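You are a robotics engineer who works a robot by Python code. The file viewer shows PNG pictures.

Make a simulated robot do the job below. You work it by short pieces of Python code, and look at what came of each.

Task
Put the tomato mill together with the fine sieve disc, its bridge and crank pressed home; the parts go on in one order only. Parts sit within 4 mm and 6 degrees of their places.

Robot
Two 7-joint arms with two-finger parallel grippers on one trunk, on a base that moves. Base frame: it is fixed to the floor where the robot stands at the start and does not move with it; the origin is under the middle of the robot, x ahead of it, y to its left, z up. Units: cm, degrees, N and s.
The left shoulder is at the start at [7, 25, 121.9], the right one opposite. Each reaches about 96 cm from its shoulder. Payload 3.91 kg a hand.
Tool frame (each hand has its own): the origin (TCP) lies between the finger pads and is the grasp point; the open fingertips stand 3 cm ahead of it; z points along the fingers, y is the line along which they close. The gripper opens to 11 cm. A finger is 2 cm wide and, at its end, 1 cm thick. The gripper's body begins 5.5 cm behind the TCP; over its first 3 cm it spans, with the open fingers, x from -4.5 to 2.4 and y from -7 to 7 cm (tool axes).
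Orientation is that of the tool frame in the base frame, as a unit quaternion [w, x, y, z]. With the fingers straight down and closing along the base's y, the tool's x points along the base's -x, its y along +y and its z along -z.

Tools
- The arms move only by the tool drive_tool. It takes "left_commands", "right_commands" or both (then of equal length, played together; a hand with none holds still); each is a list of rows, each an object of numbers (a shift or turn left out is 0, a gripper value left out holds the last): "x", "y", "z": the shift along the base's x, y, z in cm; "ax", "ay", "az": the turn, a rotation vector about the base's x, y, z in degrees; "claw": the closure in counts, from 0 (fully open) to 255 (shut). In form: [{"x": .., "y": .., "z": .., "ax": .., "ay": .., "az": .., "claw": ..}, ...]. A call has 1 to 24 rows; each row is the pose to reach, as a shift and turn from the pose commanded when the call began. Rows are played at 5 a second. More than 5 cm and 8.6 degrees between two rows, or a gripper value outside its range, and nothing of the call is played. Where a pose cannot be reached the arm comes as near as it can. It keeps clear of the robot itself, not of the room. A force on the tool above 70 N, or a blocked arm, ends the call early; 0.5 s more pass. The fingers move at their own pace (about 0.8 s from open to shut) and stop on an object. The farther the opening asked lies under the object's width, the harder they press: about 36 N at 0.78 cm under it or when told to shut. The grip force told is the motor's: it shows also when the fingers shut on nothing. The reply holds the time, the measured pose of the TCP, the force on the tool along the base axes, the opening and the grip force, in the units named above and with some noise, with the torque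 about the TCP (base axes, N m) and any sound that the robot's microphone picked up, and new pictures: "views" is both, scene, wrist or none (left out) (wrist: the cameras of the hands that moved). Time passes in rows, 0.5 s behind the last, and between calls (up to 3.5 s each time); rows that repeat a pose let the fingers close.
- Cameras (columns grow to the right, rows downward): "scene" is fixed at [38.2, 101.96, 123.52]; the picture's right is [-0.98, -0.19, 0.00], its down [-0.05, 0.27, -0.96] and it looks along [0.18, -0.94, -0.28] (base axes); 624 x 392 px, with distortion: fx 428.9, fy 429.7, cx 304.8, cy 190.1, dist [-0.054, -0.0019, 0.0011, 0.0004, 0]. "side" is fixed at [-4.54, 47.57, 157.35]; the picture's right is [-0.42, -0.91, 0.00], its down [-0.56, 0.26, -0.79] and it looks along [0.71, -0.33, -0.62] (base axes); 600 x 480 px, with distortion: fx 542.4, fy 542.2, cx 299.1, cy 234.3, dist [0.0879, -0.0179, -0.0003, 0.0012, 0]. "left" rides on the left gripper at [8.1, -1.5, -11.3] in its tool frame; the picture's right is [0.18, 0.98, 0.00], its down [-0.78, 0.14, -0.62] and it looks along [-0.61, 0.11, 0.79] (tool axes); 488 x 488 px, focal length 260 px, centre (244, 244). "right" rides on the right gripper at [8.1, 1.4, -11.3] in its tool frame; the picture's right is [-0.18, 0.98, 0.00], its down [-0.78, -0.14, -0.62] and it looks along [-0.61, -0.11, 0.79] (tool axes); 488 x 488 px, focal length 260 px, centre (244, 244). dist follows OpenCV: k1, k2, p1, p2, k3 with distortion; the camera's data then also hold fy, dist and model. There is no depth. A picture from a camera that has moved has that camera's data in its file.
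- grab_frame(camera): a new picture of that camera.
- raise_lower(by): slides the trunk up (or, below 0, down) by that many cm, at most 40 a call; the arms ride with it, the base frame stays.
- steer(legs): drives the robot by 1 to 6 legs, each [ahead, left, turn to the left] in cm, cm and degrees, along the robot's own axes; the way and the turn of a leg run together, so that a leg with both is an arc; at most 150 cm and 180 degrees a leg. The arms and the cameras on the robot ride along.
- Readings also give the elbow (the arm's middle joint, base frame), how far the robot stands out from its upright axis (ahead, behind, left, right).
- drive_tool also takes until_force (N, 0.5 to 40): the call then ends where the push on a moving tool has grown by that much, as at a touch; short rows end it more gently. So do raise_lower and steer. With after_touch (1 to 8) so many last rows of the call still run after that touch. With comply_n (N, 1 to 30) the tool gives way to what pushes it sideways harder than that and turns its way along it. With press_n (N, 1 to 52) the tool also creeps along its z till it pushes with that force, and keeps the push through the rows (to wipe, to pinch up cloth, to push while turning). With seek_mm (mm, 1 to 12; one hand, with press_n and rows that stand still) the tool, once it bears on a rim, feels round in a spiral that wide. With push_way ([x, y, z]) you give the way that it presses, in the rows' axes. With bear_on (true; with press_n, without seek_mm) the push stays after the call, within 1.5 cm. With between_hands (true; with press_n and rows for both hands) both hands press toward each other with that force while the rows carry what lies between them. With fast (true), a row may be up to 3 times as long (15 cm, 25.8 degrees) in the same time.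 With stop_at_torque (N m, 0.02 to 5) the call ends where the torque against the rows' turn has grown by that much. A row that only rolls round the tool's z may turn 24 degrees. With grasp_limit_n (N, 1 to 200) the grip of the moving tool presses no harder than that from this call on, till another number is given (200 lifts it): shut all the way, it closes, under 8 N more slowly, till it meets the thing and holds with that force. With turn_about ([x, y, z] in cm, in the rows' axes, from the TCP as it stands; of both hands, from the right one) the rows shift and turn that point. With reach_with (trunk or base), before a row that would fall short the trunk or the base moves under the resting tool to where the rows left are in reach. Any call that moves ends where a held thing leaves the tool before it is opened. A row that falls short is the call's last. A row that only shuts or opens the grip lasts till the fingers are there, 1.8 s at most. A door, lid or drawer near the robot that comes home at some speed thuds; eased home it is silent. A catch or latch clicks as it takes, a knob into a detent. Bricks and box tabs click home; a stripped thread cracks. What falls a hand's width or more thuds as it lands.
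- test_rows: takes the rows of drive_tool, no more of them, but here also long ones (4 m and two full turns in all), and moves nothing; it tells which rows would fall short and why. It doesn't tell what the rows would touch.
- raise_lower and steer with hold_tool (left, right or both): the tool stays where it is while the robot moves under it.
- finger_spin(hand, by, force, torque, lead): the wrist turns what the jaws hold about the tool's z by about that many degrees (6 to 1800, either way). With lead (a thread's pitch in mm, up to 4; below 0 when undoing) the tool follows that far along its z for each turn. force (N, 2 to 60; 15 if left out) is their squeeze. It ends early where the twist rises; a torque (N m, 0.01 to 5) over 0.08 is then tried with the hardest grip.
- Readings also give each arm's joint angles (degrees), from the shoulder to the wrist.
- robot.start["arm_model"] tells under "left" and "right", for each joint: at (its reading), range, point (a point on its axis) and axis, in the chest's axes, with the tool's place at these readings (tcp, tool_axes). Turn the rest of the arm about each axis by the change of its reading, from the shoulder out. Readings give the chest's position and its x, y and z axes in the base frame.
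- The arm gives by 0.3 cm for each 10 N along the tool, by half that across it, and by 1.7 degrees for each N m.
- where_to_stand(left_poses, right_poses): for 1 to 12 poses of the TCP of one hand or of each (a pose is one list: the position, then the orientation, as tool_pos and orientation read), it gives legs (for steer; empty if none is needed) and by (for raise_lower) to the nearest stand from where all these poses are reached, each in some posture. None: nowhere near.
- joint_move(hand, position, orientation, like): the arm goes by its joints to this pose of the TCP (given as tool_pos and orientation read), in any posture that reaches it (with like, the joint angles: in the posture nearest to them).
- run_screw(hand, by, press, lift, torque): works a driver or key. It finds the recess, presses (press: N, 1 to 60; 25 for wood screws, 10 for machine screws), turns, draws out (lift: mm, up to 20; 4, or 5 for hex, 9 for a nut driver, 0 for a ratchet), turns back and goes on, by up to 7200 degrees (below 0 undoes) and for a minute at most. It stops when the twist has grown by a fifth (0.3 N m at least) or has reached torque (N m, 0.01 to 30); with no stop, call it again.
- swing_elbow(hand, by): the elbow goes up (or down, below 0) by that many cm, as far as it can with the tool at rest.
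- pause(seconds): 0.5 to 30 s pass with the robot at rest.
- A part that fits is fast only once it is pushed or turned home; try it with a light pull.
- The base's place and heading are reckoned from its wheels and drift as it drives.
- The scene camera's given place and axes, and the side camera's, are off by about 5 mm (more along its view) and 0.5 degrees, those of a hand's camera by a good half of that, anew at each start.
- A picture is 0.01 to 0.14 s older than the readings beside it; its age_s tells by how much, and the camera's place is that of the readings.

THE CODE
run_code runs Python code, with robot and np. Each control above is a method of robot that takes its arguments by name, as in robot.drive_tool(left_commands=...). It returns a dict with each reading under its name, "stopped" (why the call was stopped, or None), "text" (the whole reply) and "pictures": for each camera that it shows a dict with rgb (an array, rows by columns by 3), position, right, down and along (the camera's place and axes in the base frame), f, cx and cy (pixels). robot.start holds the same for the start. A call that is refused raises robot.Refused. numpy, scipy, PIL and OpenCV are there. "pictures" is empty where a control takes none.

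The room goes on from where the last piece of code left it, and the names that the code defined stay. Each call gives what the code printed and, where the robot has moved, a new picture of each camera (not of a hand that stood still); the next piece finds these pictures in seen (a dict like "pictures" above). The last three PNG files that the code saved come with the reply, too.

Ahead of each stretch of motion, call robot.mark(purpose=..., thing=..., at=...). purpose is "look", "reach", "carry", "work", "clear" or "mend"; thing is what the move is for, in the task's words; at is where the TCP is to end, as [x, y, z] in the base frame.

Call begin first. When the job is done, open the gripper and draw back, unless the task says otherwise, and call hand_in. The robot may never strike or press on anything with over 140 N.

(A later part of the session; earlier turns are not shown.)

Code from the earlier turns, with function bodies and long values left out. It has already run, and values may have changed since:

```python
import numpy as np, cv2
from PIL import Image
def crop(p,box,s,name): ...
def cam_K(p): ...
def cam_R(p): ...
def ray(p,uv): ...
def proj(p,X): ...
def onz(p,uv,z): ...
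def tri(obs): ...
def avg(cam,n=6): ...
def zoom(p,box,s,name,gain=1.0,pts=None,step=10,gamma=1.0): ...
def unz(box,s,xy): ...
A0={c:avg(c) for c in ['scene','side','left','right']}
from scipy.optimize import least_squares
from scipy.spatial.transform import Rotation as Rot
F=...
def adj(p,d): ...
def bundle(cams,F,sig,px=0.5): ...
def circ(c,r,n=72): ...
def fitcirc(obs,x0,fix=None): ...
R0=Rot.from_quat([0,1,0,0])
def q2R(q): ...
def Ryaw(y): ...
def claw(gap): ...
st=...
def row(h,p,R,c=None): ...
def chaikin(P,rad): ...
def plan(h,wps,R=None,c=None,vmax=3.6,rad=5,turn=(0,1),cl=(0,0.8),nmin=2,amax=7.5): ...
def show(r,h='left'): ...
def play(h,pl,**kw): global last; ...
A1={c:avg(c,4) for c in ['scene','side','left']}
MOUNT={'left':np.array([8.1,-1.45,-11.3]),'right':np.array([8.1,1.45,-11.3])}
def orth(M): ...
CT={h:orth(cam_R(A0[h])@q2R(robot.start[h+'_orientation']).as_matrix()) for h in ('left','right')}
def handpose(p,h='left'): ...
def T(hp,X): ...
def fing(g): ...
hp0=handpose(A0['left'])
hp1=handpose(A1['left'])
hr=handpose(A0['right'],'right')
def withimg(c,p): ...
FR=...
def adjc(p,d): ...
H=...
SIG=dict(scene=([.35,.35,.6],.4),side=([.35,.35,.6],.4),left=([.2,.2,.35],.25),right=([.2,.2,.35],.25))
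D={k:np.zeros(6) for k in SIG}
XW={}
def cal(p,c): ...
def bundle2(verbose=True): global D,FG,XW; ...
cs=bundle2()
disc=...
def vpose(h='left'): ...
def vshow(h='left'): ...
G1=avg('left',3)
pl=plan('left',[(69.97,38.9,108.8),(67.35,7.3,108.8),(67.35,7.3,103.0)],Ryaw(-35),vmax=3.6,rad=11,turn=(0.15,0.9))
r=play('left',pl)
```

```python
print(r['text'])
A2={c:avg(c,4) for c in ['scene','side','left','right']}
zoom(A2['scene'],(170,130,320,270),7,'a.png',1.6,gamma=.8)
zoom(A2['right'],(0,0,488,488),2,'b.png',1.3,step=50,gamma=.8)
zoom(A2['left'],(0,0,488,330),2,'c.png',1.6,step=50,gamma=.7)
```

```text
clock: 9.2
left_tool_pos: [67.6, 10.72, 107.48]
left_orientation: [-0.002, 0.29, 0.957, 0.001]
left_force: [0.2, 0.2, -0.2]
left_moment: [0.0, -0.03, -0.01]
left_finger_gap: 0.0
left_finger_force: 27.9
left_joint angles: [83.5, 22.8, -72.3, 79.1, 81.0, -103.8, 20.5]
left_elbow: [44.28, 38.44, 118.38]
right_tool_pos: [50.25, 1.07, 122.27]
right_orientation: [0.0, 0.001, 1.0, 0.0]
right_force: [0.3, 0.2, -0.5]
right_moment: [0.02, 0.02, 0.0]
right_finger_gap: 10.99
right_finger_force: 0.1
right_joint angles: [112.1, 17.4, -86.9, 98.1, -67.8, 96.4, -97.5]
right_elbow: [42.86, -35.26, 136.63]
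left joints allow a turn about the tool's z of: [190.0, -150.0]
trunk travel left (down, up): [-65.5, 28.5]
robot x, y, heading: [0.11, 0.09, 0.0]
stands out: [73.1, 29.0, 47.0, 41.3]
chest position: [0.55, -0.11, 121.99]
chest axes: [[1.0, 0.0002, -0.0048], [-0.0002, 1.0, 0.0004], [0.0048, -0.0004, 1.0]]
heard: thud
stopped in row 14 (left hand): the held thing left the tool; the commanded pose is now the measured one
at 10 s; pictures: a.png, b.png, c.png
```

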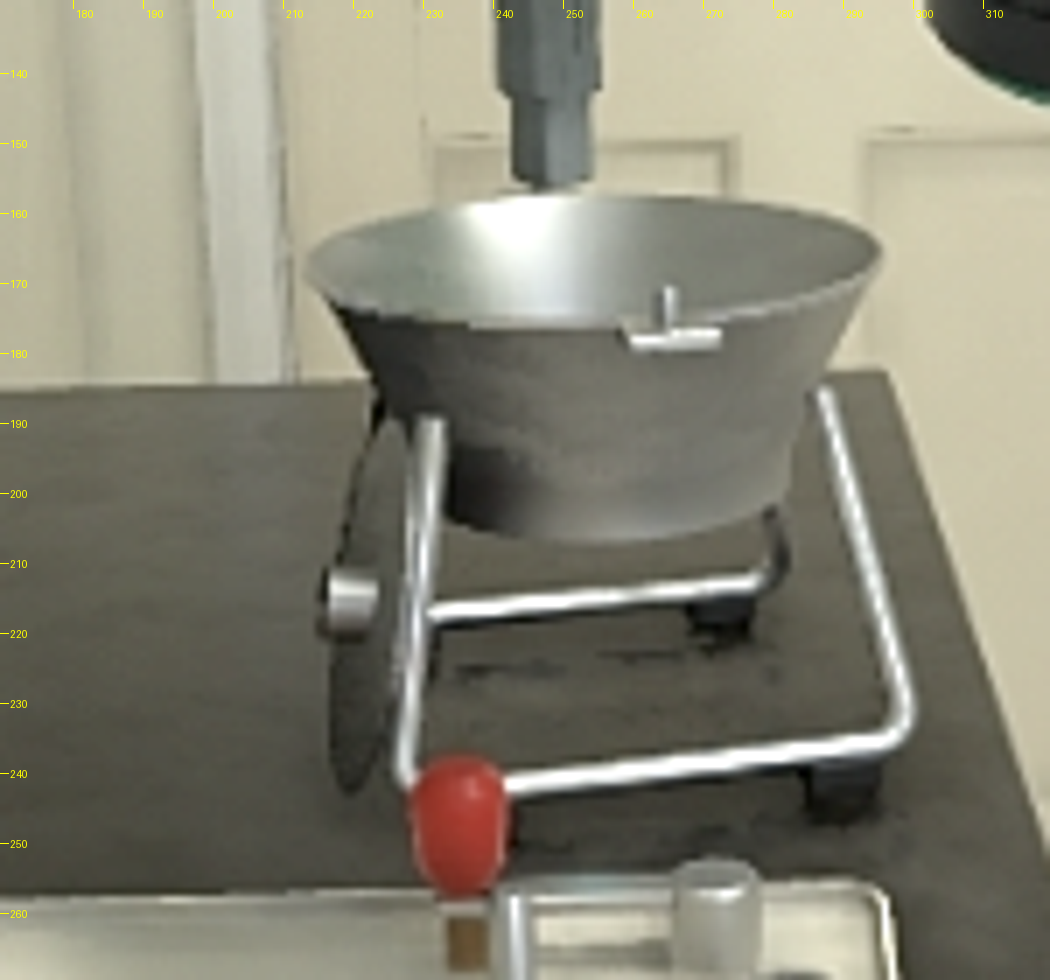

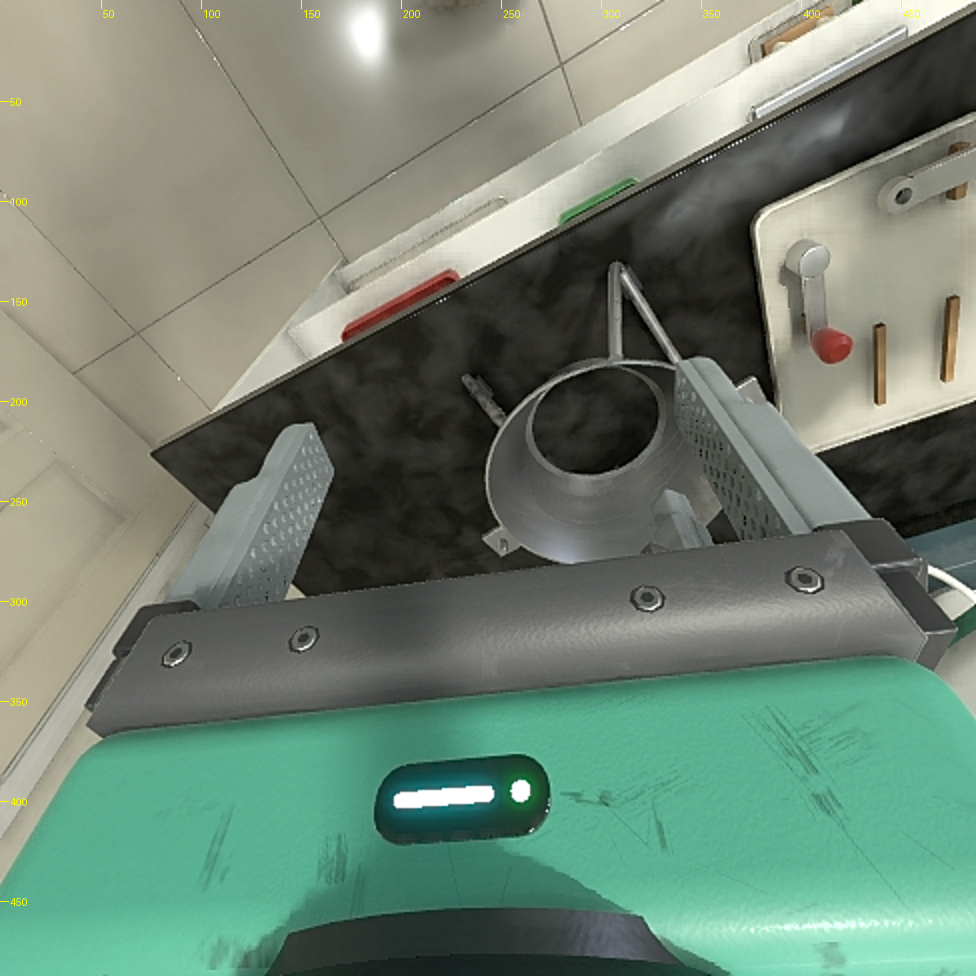

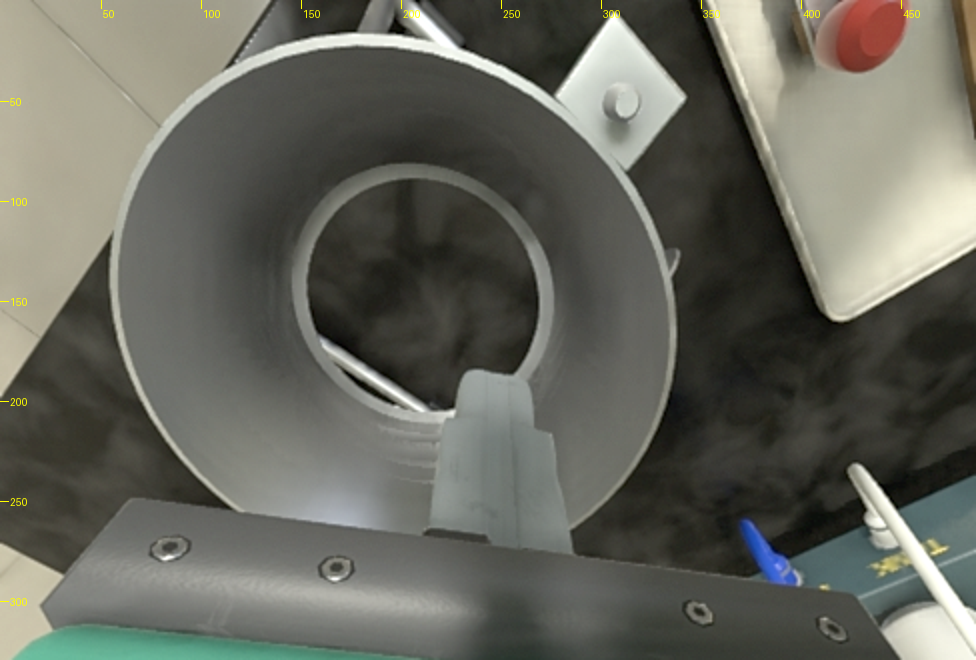

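```python
S=cal(A2['scene'],'scene');Sd=cal(A2['side'],'side');L2=cal(A2['left'],'left');R2=cal(A2['right'],'right')
print('loop2',tri([(S,(121,212)),(Sd,(119,216))]))
print('loop3',tri([(S,(139,192)),(Sd,(180,191))]))
for w in [(81,255),(80,240),(76,225),(79,264)]: print('feed',tri([(S,(116,240)),(Sd,w)]))
print('disc bottom',onz(S,(219.3,243),84.6))
print('leg corner',tri([(S,(227.5,240.5)),(Sd,(275,266))]), 'leg top',tri([(S,(231,190)),(Sd,(290,215.5))]))
print('left thing',onz(L2,(336,127),86),onz(L2,(336,127),91))
print('tray corner',tri([(S,(164,259)),(Sd,(208,252)),(L2,(419,159))]))
print('pin',onz(L2,(310,50.5),102.47))
zoom(G1,(190,160,310,280),8,'a.png',1.8)
zoom(A2['scene'],(205,180,245,250),15,'b.png',2.2,gamma=.9,step=5)
zoom(A2['side'],(255,160,400,290),7,'c.png',2.2,gamma=.8)
```

```text
loop2 (array([ 78.08994807,  44.04763215, 101.21837268]), [array([0.5, 0.6]), array([-0.3, -0.7])])
loop3 (array([ 81.97210157,  32.37932402, 100.92745272]), [array([0.7, 0.9]), array([-0.4, -1. ])])
feed (array([73.71474662, 51.51246911, 99.26767123]), [array([3.8, 4.4]), array([-1.8, -4.7])])
feed (array([74.88247688, 50.96490926, 99.9423739 ]), [array([-1.7, -2.1]), array([0.8, 2.2])])
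feed (array([ 75.6703276 ,  50.87651142, 100.95066726]), [array([-7. , -9.4]), array([3.1, 9.6])])
feed (array([72.76060431, 52.20695129, 99.1165812 ]), [array([7.1, 7.9]), array([-3.3, -8.4])])
disc bottom [73.81353582 15.40556759 84.6       ]
leg corner (array([70.3728744 , 18.4925606 , 86.52583015]), [array([0.9, 1. ]), array([-0.3, -1.4])]) leg top (array([70.55944302, 14.97680731, 97.29411918]), [array([-0., -0.]), array([0., 0.])])
left thing [71.98551092 20.46551914 86.        ] [70.21240557 19.44604705 91.        ]
tray corner (array([79.94824064, 29.20126099, 86.22170583]), [array([0.8, 0.3]), array([-0.3,  0. ]), array([0.2, 1.1])])
pin [ 62.08147334  16.63526156 102.47      ]
at 10 s; pictures: a.png, b.png, c.png
```

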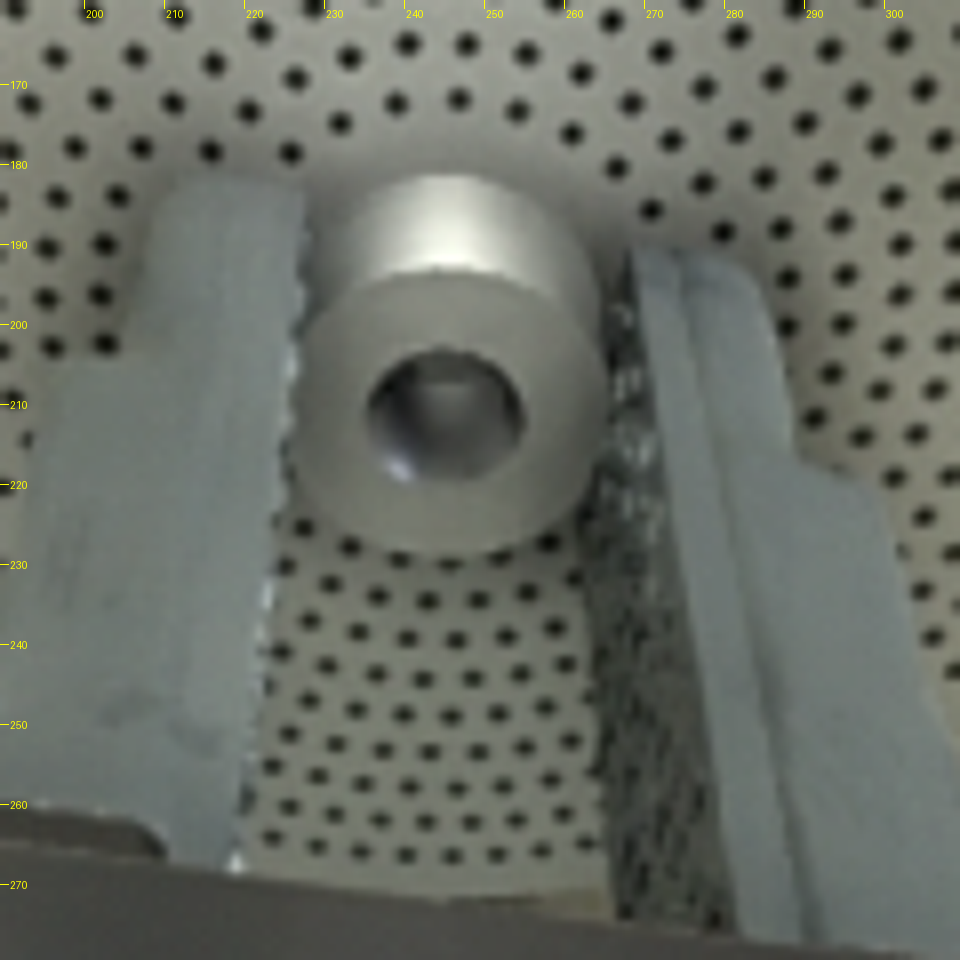

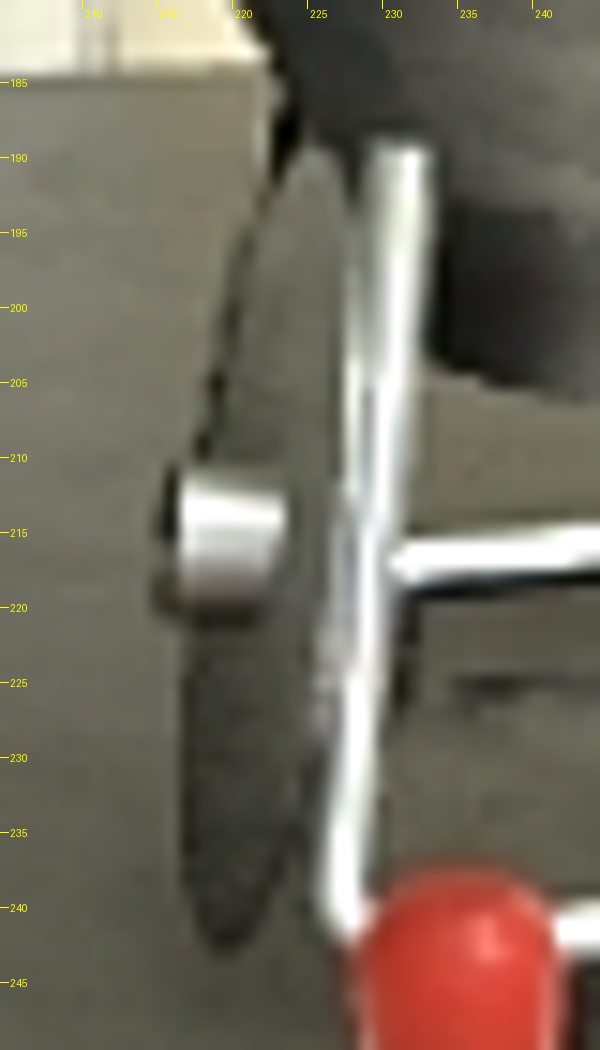

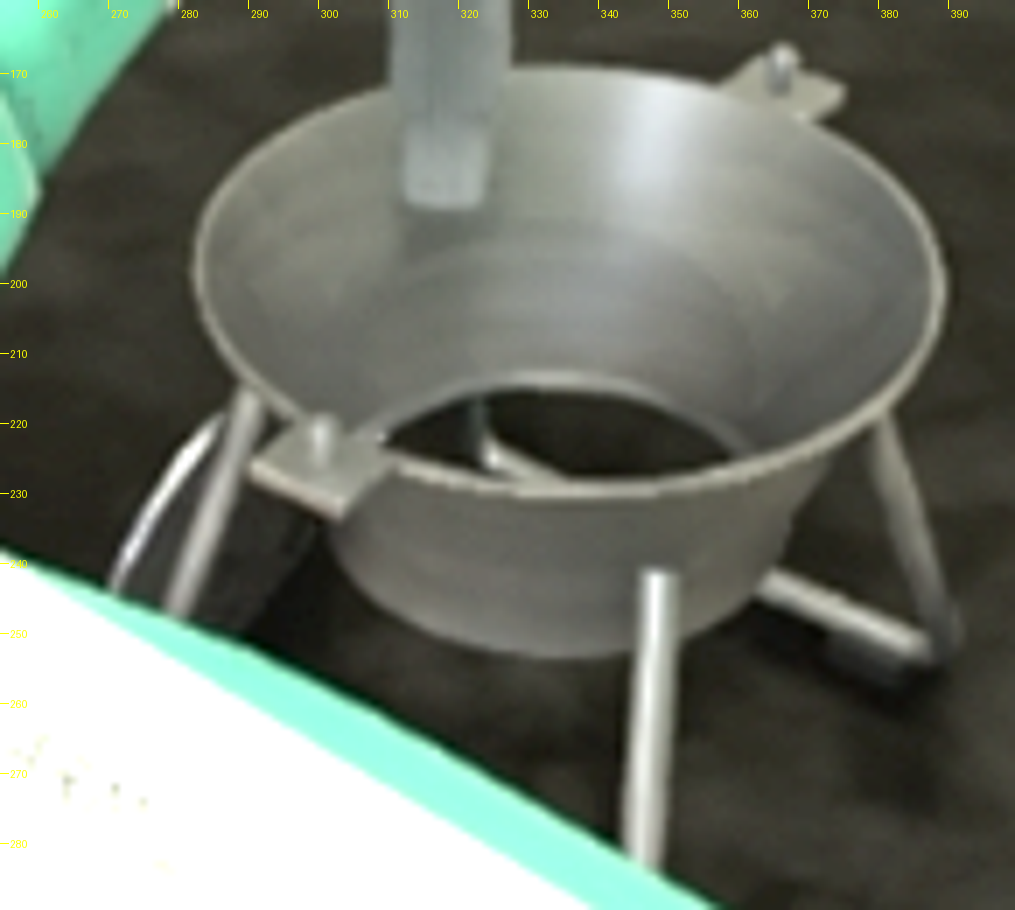

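```python
def nrm(az,el): 
    az,el=np.radians([az,el]); return np.array([np.cos(el)*np.cos(az),np.cos(el)*np.sin(az),np.sin(el)])
def circ3(c,n,r,N=720):
    a=np.cross([0,0,1.],n) if abs(n[2])<.95 else np.cross([0,1.,0],n); a/=np.linalg.norm(a); b=np.cross(n,a)
    t=np.linspace(0,2*np.pi,N,endpoint=False)[:,None]; return c+r*(np.cos(t)*a+np.sin(t)*b)
def cres(p,pts,C):
    uv=proj(p,C);r=[];N=len(C)
    for q in pts:
        d=np.linalg.norm(uv-q,axis=1);i=d.argmin(); t=uv[(i+1)%N]-uv[i-1];t/=np.linalg.norm(t); e=np.array(q)-uv[i]; r.append(t[0]*e[1]-t[1]*e[0])
    return r
ps=[unz((205,180),15,q) for q in [(318,146),(262,235),(222,370),(181,720),(186,860),(228,952),(285,850),(346,300),(331,600)]]
pd_=[unz((255,160),7,q) for q in [(212,432),(178,470),(145,520),(118,575)]]
pd2=[unz((255,160),7,q) for q in [(305,530),(262,590)]]
def rs(x):
    n=nrm(x[3],x[4]);c=x[:3]
    r=cres(S,ps,circ3(c,n,6.15))+cres(Sd,pd_,circ3(c-.12*n,n,6.15))+list(.3*np.array(cres(Sd,pd2,circ3(c-.25*n,n,6.15))))
    r+=list(proj(S,c+1.42*n)[0]-unz((205,180),15,(186,540)))
    r+=cres(L2,[(337,124),(339,129)],circ3(c,n,6.15))
    return r
s=least_squares(rs,[72.5,16.5,91,20,10],diff_step=1e-4,loss='soft_l1'); print(s.x.round(2),np.round(s.fun,1))
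dc=s.x[:3];dn=nrm(*s.x[3:]); Cc=circ3(dc,dn,6.15); print('low',Cc[Cc[:,2].argmin()],'top',Cc[Cc[:,2].argmax()],'ymax',Cc[Cc[:,1].argmax()],'ymin',Cc[Cc[:,1].argmin()])
zoom(A2['scene'],(205,180,245,250),15,'a.png',2.2,gamma=.9,step=5,pts=proj(S,circ3(dc,dn,6.15,48)))
zoom(A2['side'],(255,160,400,290),7,'b.png',2.2,gamma=.8,pts=proj(Sd,circ3(dc,dn,6.15,48)))
zoom(A2['left'],(270,90,370,220),8,'c.png',2.2,gamma=.8,pts=proj(L2,circ3(dc,dn,6.15,48)))
```

```text
[73.16 14.42 90.82 29.11 12.46] [ 0.  -0.1  0.1  0.1 -0.  -0.3 -0.1 -0.8 -0.5  0.5 -0.1 -0.2 -0.2  0.5
  0.6 -0.9 -0.  -0.3  0.3]
low [74.32078953 15.06499271 84.81894014] top [72.00311338 13.77434753 96.82946104] ymax [70.33338001 19.83133056 90.09234344] ymin [75.9905229   9.00800968 91.55605774]
at 10 s; pictures: a.png, b.png, c.png
```

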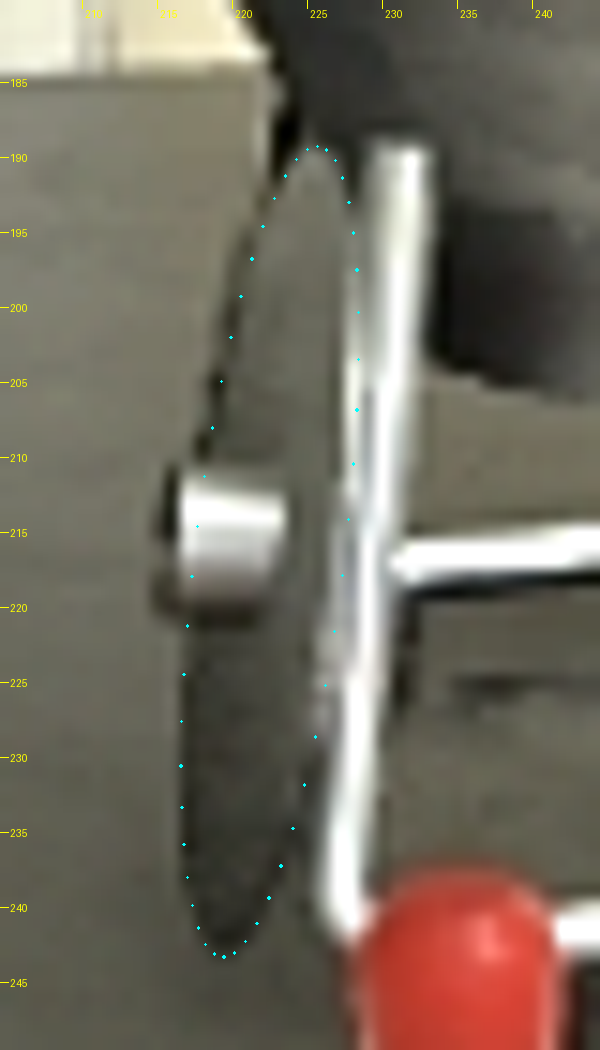

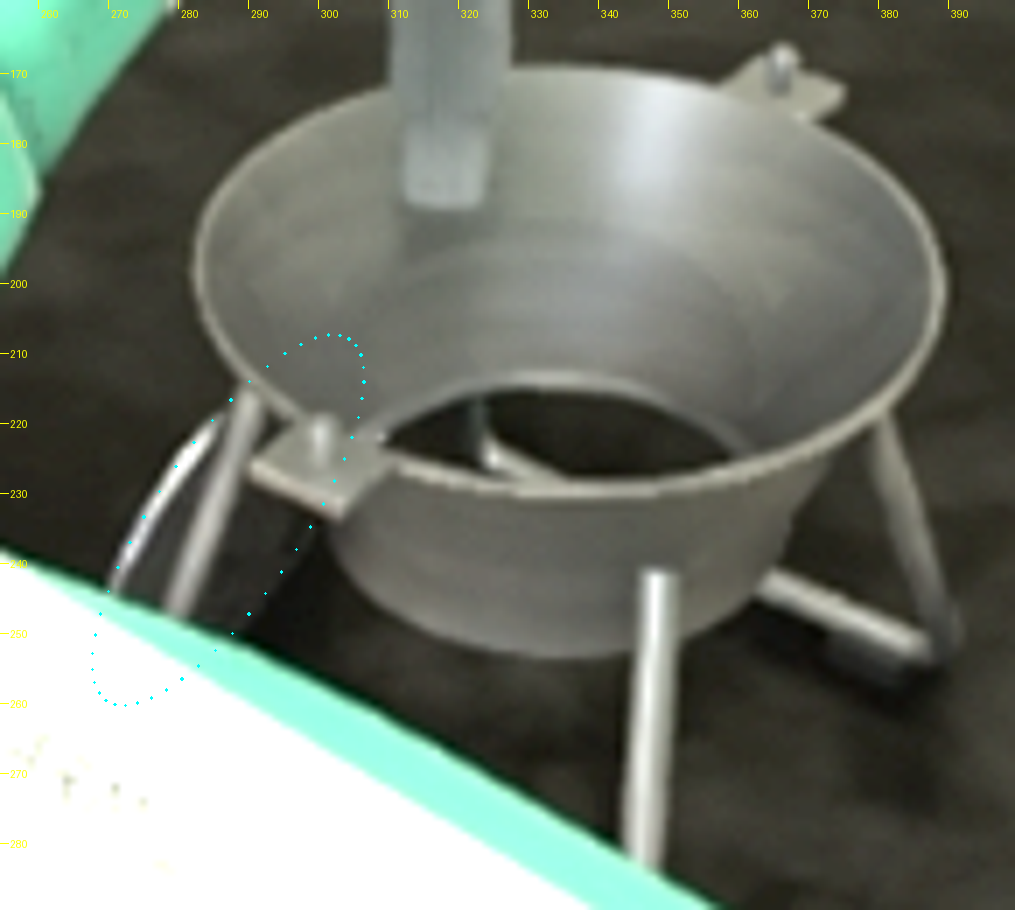

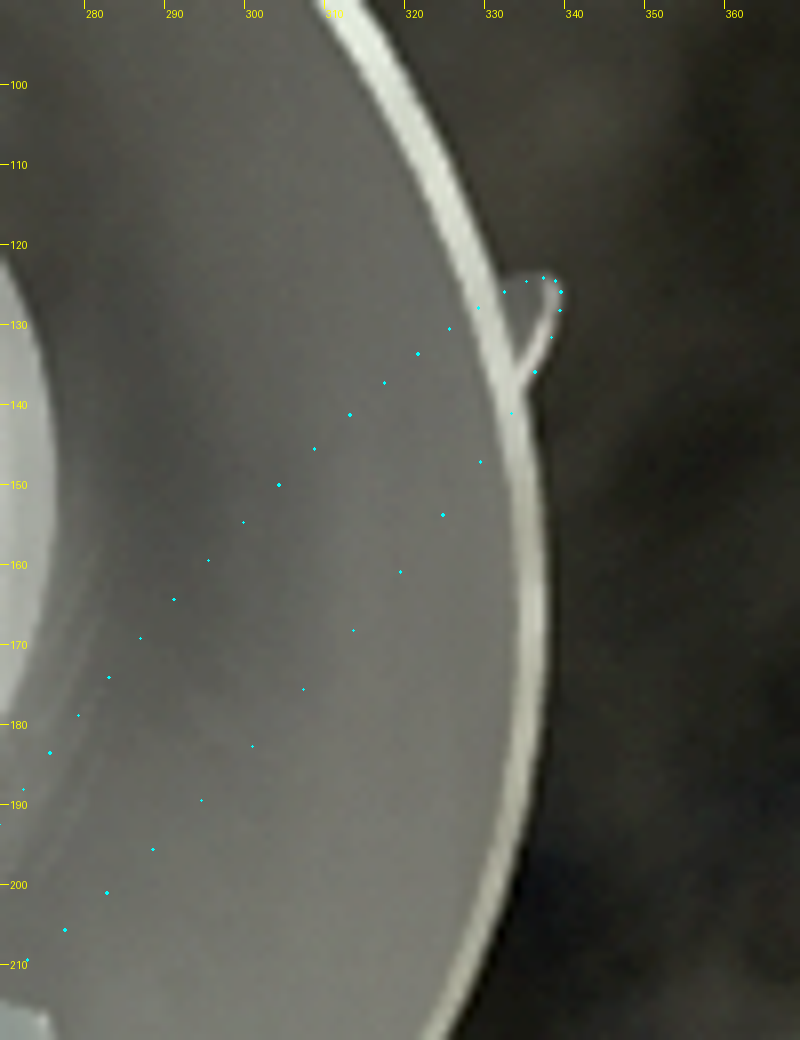

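```python
r=robot.pause(seconds=0.5); show(r)
A3={c:avg(c,4) for c in ['scene','side','left']}
print(np.abs(A3['scene']['rgb'][185:247,212:232].astype(float)-A2['scene']['rgb'][185:247,212:232]).max())
zoom(A3['scene'],(60,115,240,255),6,'a.png',1.6,gamma=.9)
zoom(A3['side'],(140,80,300,230),7,'b.png',1.6,gamma=.9)
zoom(A3['side'],(380,0,540,170),6,'c.png',1.8,gamma=.9)
```

```text
t 10.1 stop None pos [67.58, 10.69, 107.45] ypr [-33.72   0.25  -0.04] F [0.8, 1.1, -0.2] M [0.02, -0.02, -0.03] gap 0.0 27.7
57.0
at 10 s; pictures: scene, side, a.png, b.png, c.png
```

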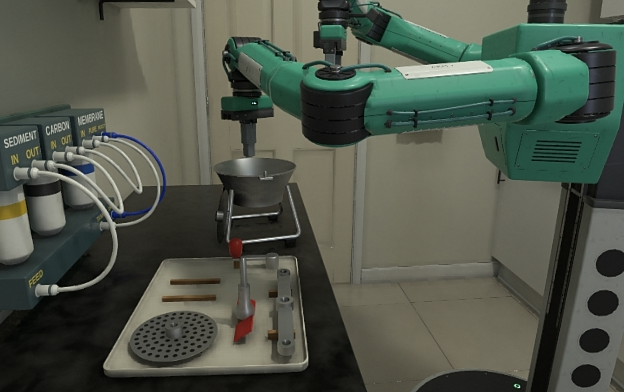

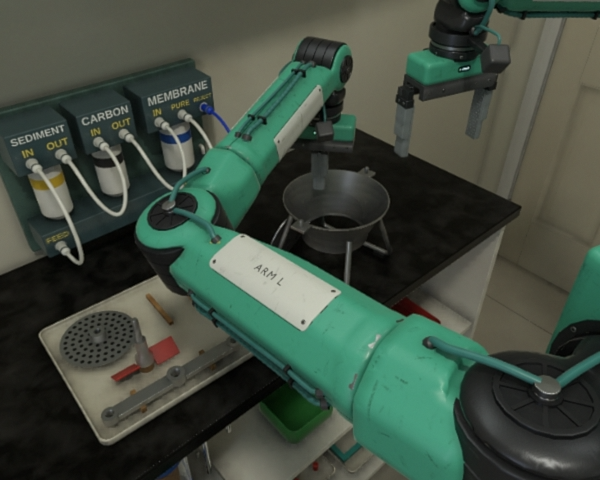

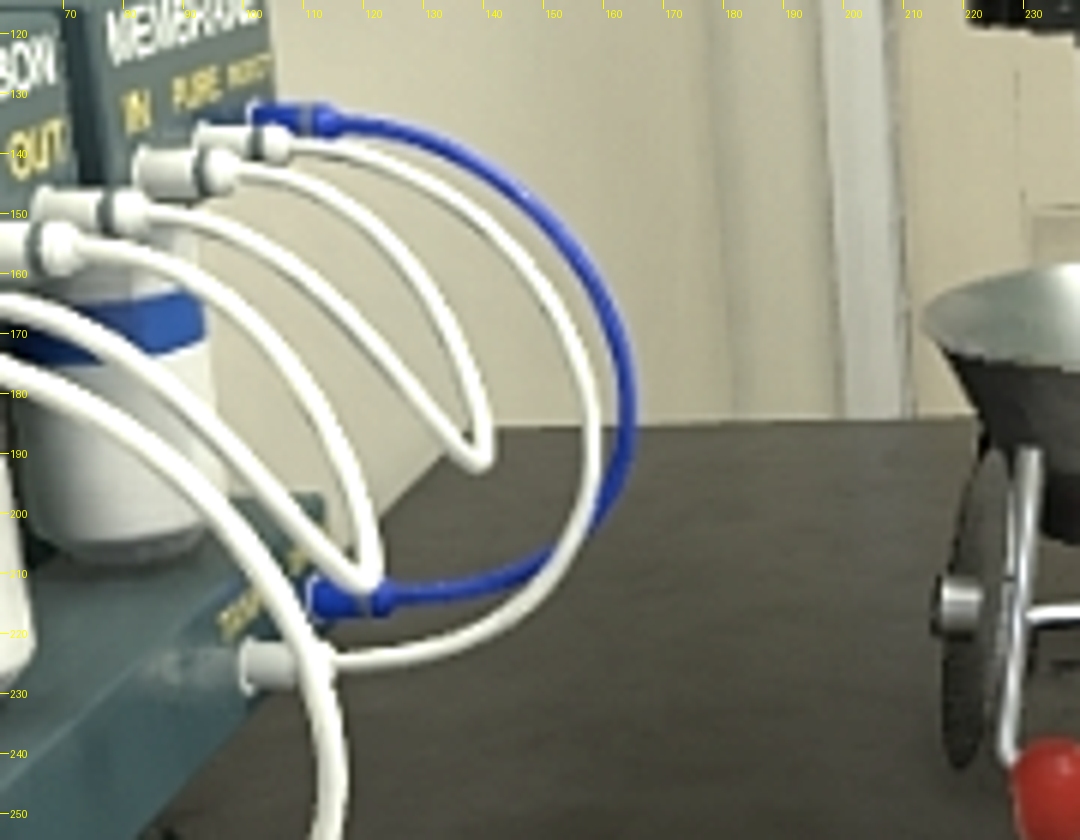

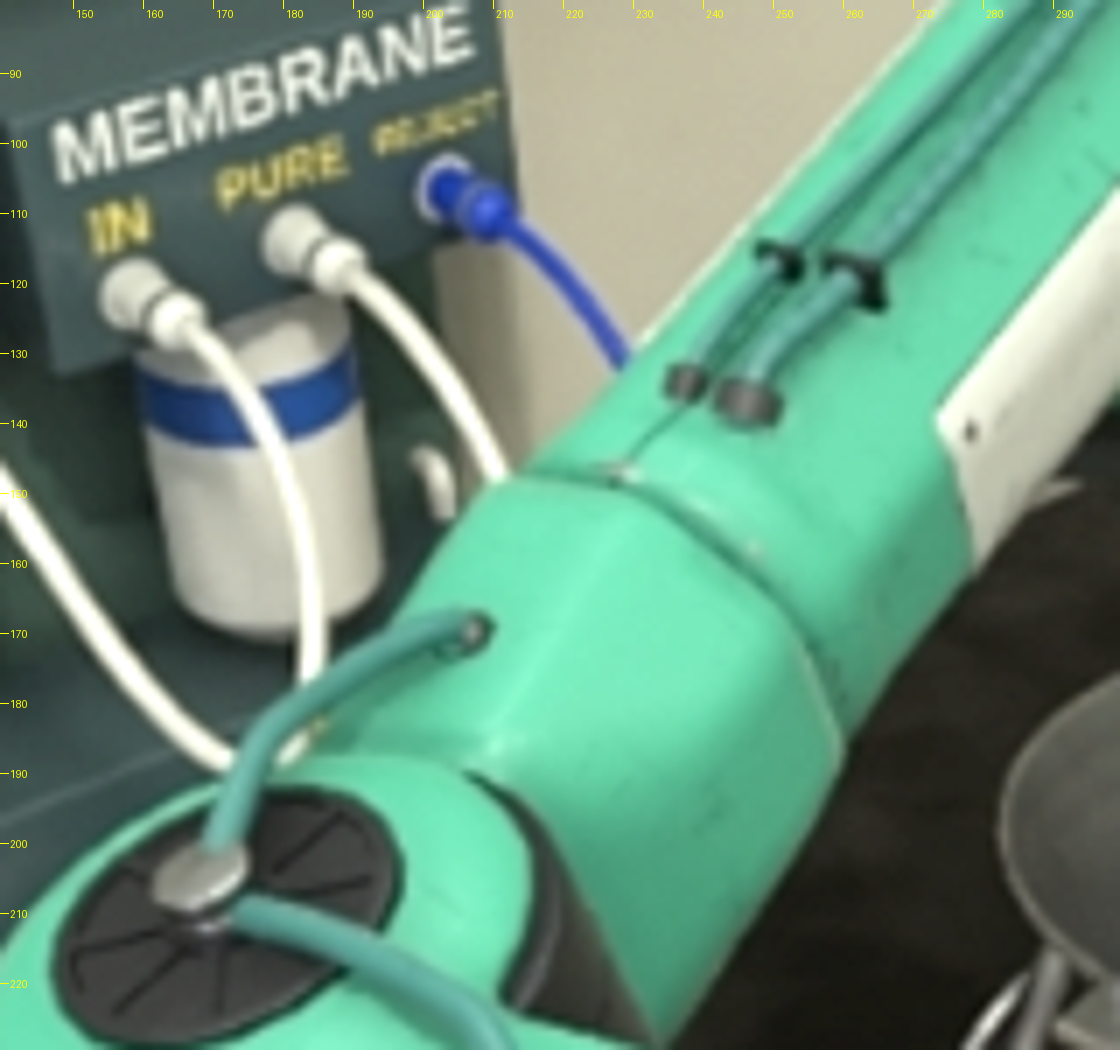

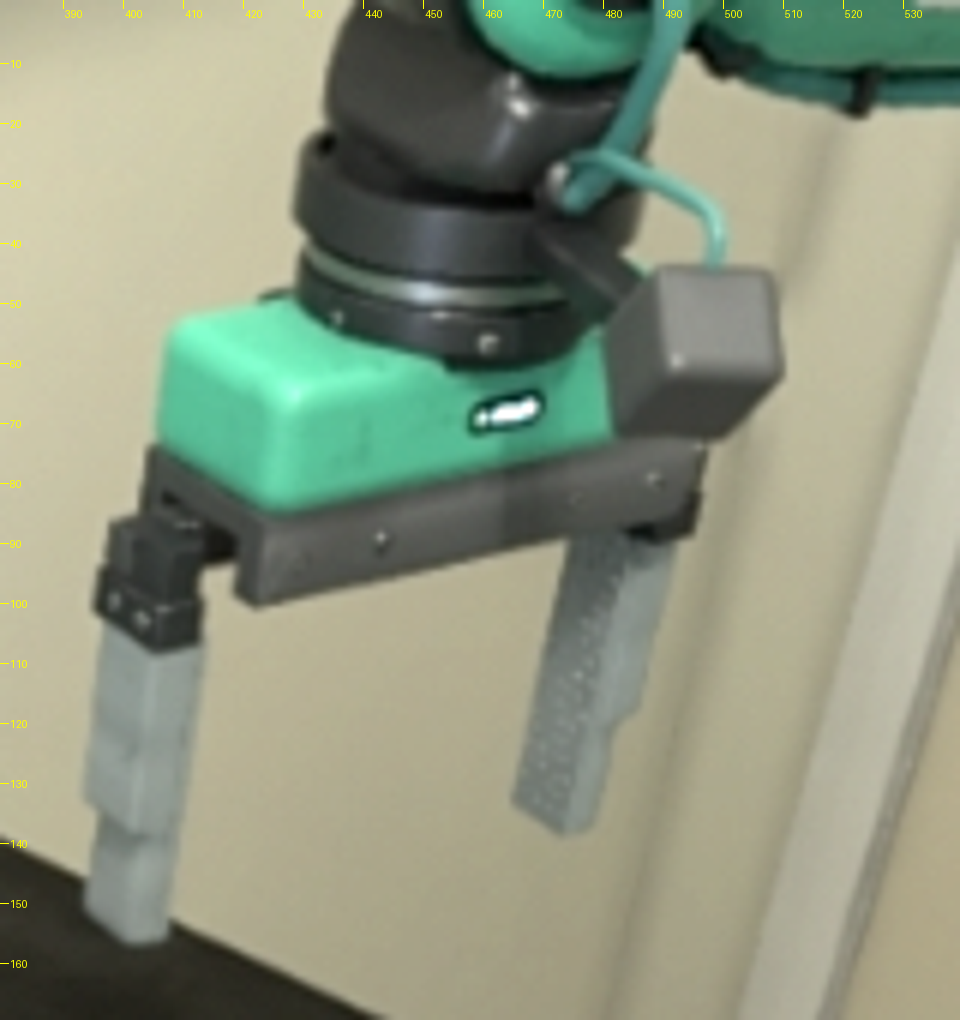

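```python
zoom(A3['scene'],(205,180,245,250),15,'a.png',2.2,gamma=.9,step=5,pts=proj(S,circ3(dc,dn,6.15,48)))
L3=cal(A3['left'],'left')
zoom(A3['left'],(300,100,360,170),15,'b.png',2.2,gamma=.8,pts=proj(L3,circ3(dc,dn,6.15,48)))
zoom(A3['side'],(260,200,310,270),15,'c.png',2.2,gamma=.8,pts=proj(Sd,circ3(dc,dn,6.15,48)))
def hcat(names,out):
    ims=[Image.open(n) for n in names]; W=sum(i.width for i in ims);Hh=max(i.height for i in ims)
    o=Image.new('RGB',(W,Hh));x=0
    for i in ims:o.paste(i,(x,0));x+=i.width
    o.save(out)
hcat(['a.png','b.png','c.png'],'d.png')
def boxpts(lo,hi,s=.7,edges=False):
    g=[np.linspace(l,h,max(2,int((h-l)/s)+1)) for l,h in zip(lo,hi)]
    Pp=np.array(np.meshgrid(*g)).reshape(3,-1).T
    k=(np.isclose(Pp,lo)|np.isclose(Pp,hi)).sum(1)
    return Pp[k>=(2 if edges else 1)]
def cylpts(r,z0,z1,s=1.):
    return np.vstack([circ([0,0,z],r,24) for z in np.arange(z0,z1+.01,s)])
def handpts(gap,h='left',edges=False):
    d={}
    d['fing']=np.vstack([boxpts([-1,gap/2,.5],[1,gap/2+1.05,3],.4,edges),boxpts([-1,gap/2,-5.5],[1,gap/2+1.5,.8],.5,edges)])
    d['fing']=np.vstack([d['fing'],d['fing']*[1,-1,1]])
    d['body']=np.vstack([boxpts([-2.6,-7.2,-11],[2.6,7.2,-5.5],.7,edges),boxpts([-4.7,-3,-12],[-2.5,3,-6],.7,edges),cylpts(4,-23,-11)])
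    d['cam']=boxpts([-1.7,-1.7,-3.7],[1.7,1.7,.2],.6,edges)@CT[h]+MOUNT[h]
    return d
hp3=handpose(A3['left']);hr2=handpose(A2['right'],'right')
zoom(A3['side'],(380,0,540,170),6,'e.png',1.8,gamma=.9,pts=proj(Sd,T(hr2,np.vstack(list(handpts(11,'right',True).values())))))
zoom(A1['scene'],(135,95,235,275),6,'f.png',1.8,gamma=.9,pts=proj(S,T(hp1,np.vstack(list(handpts(5,'left',True).values())))))
zoom(A3['scene'],(200,20,310,170),7,'g.png',1.8,gamma=.9,pts=proj(S,T(hp3,np.vstack(list(handpts(0,'left',True).values())))))
hcat(['f.png','g.png'],'h.png')
Image.open('d.png').save('a.png');Image.open('e.png').save('b.png');Image.open('h.png').save('c.png')
```

```text
at 10 s; pictures: h.png, b.png, c.png
```

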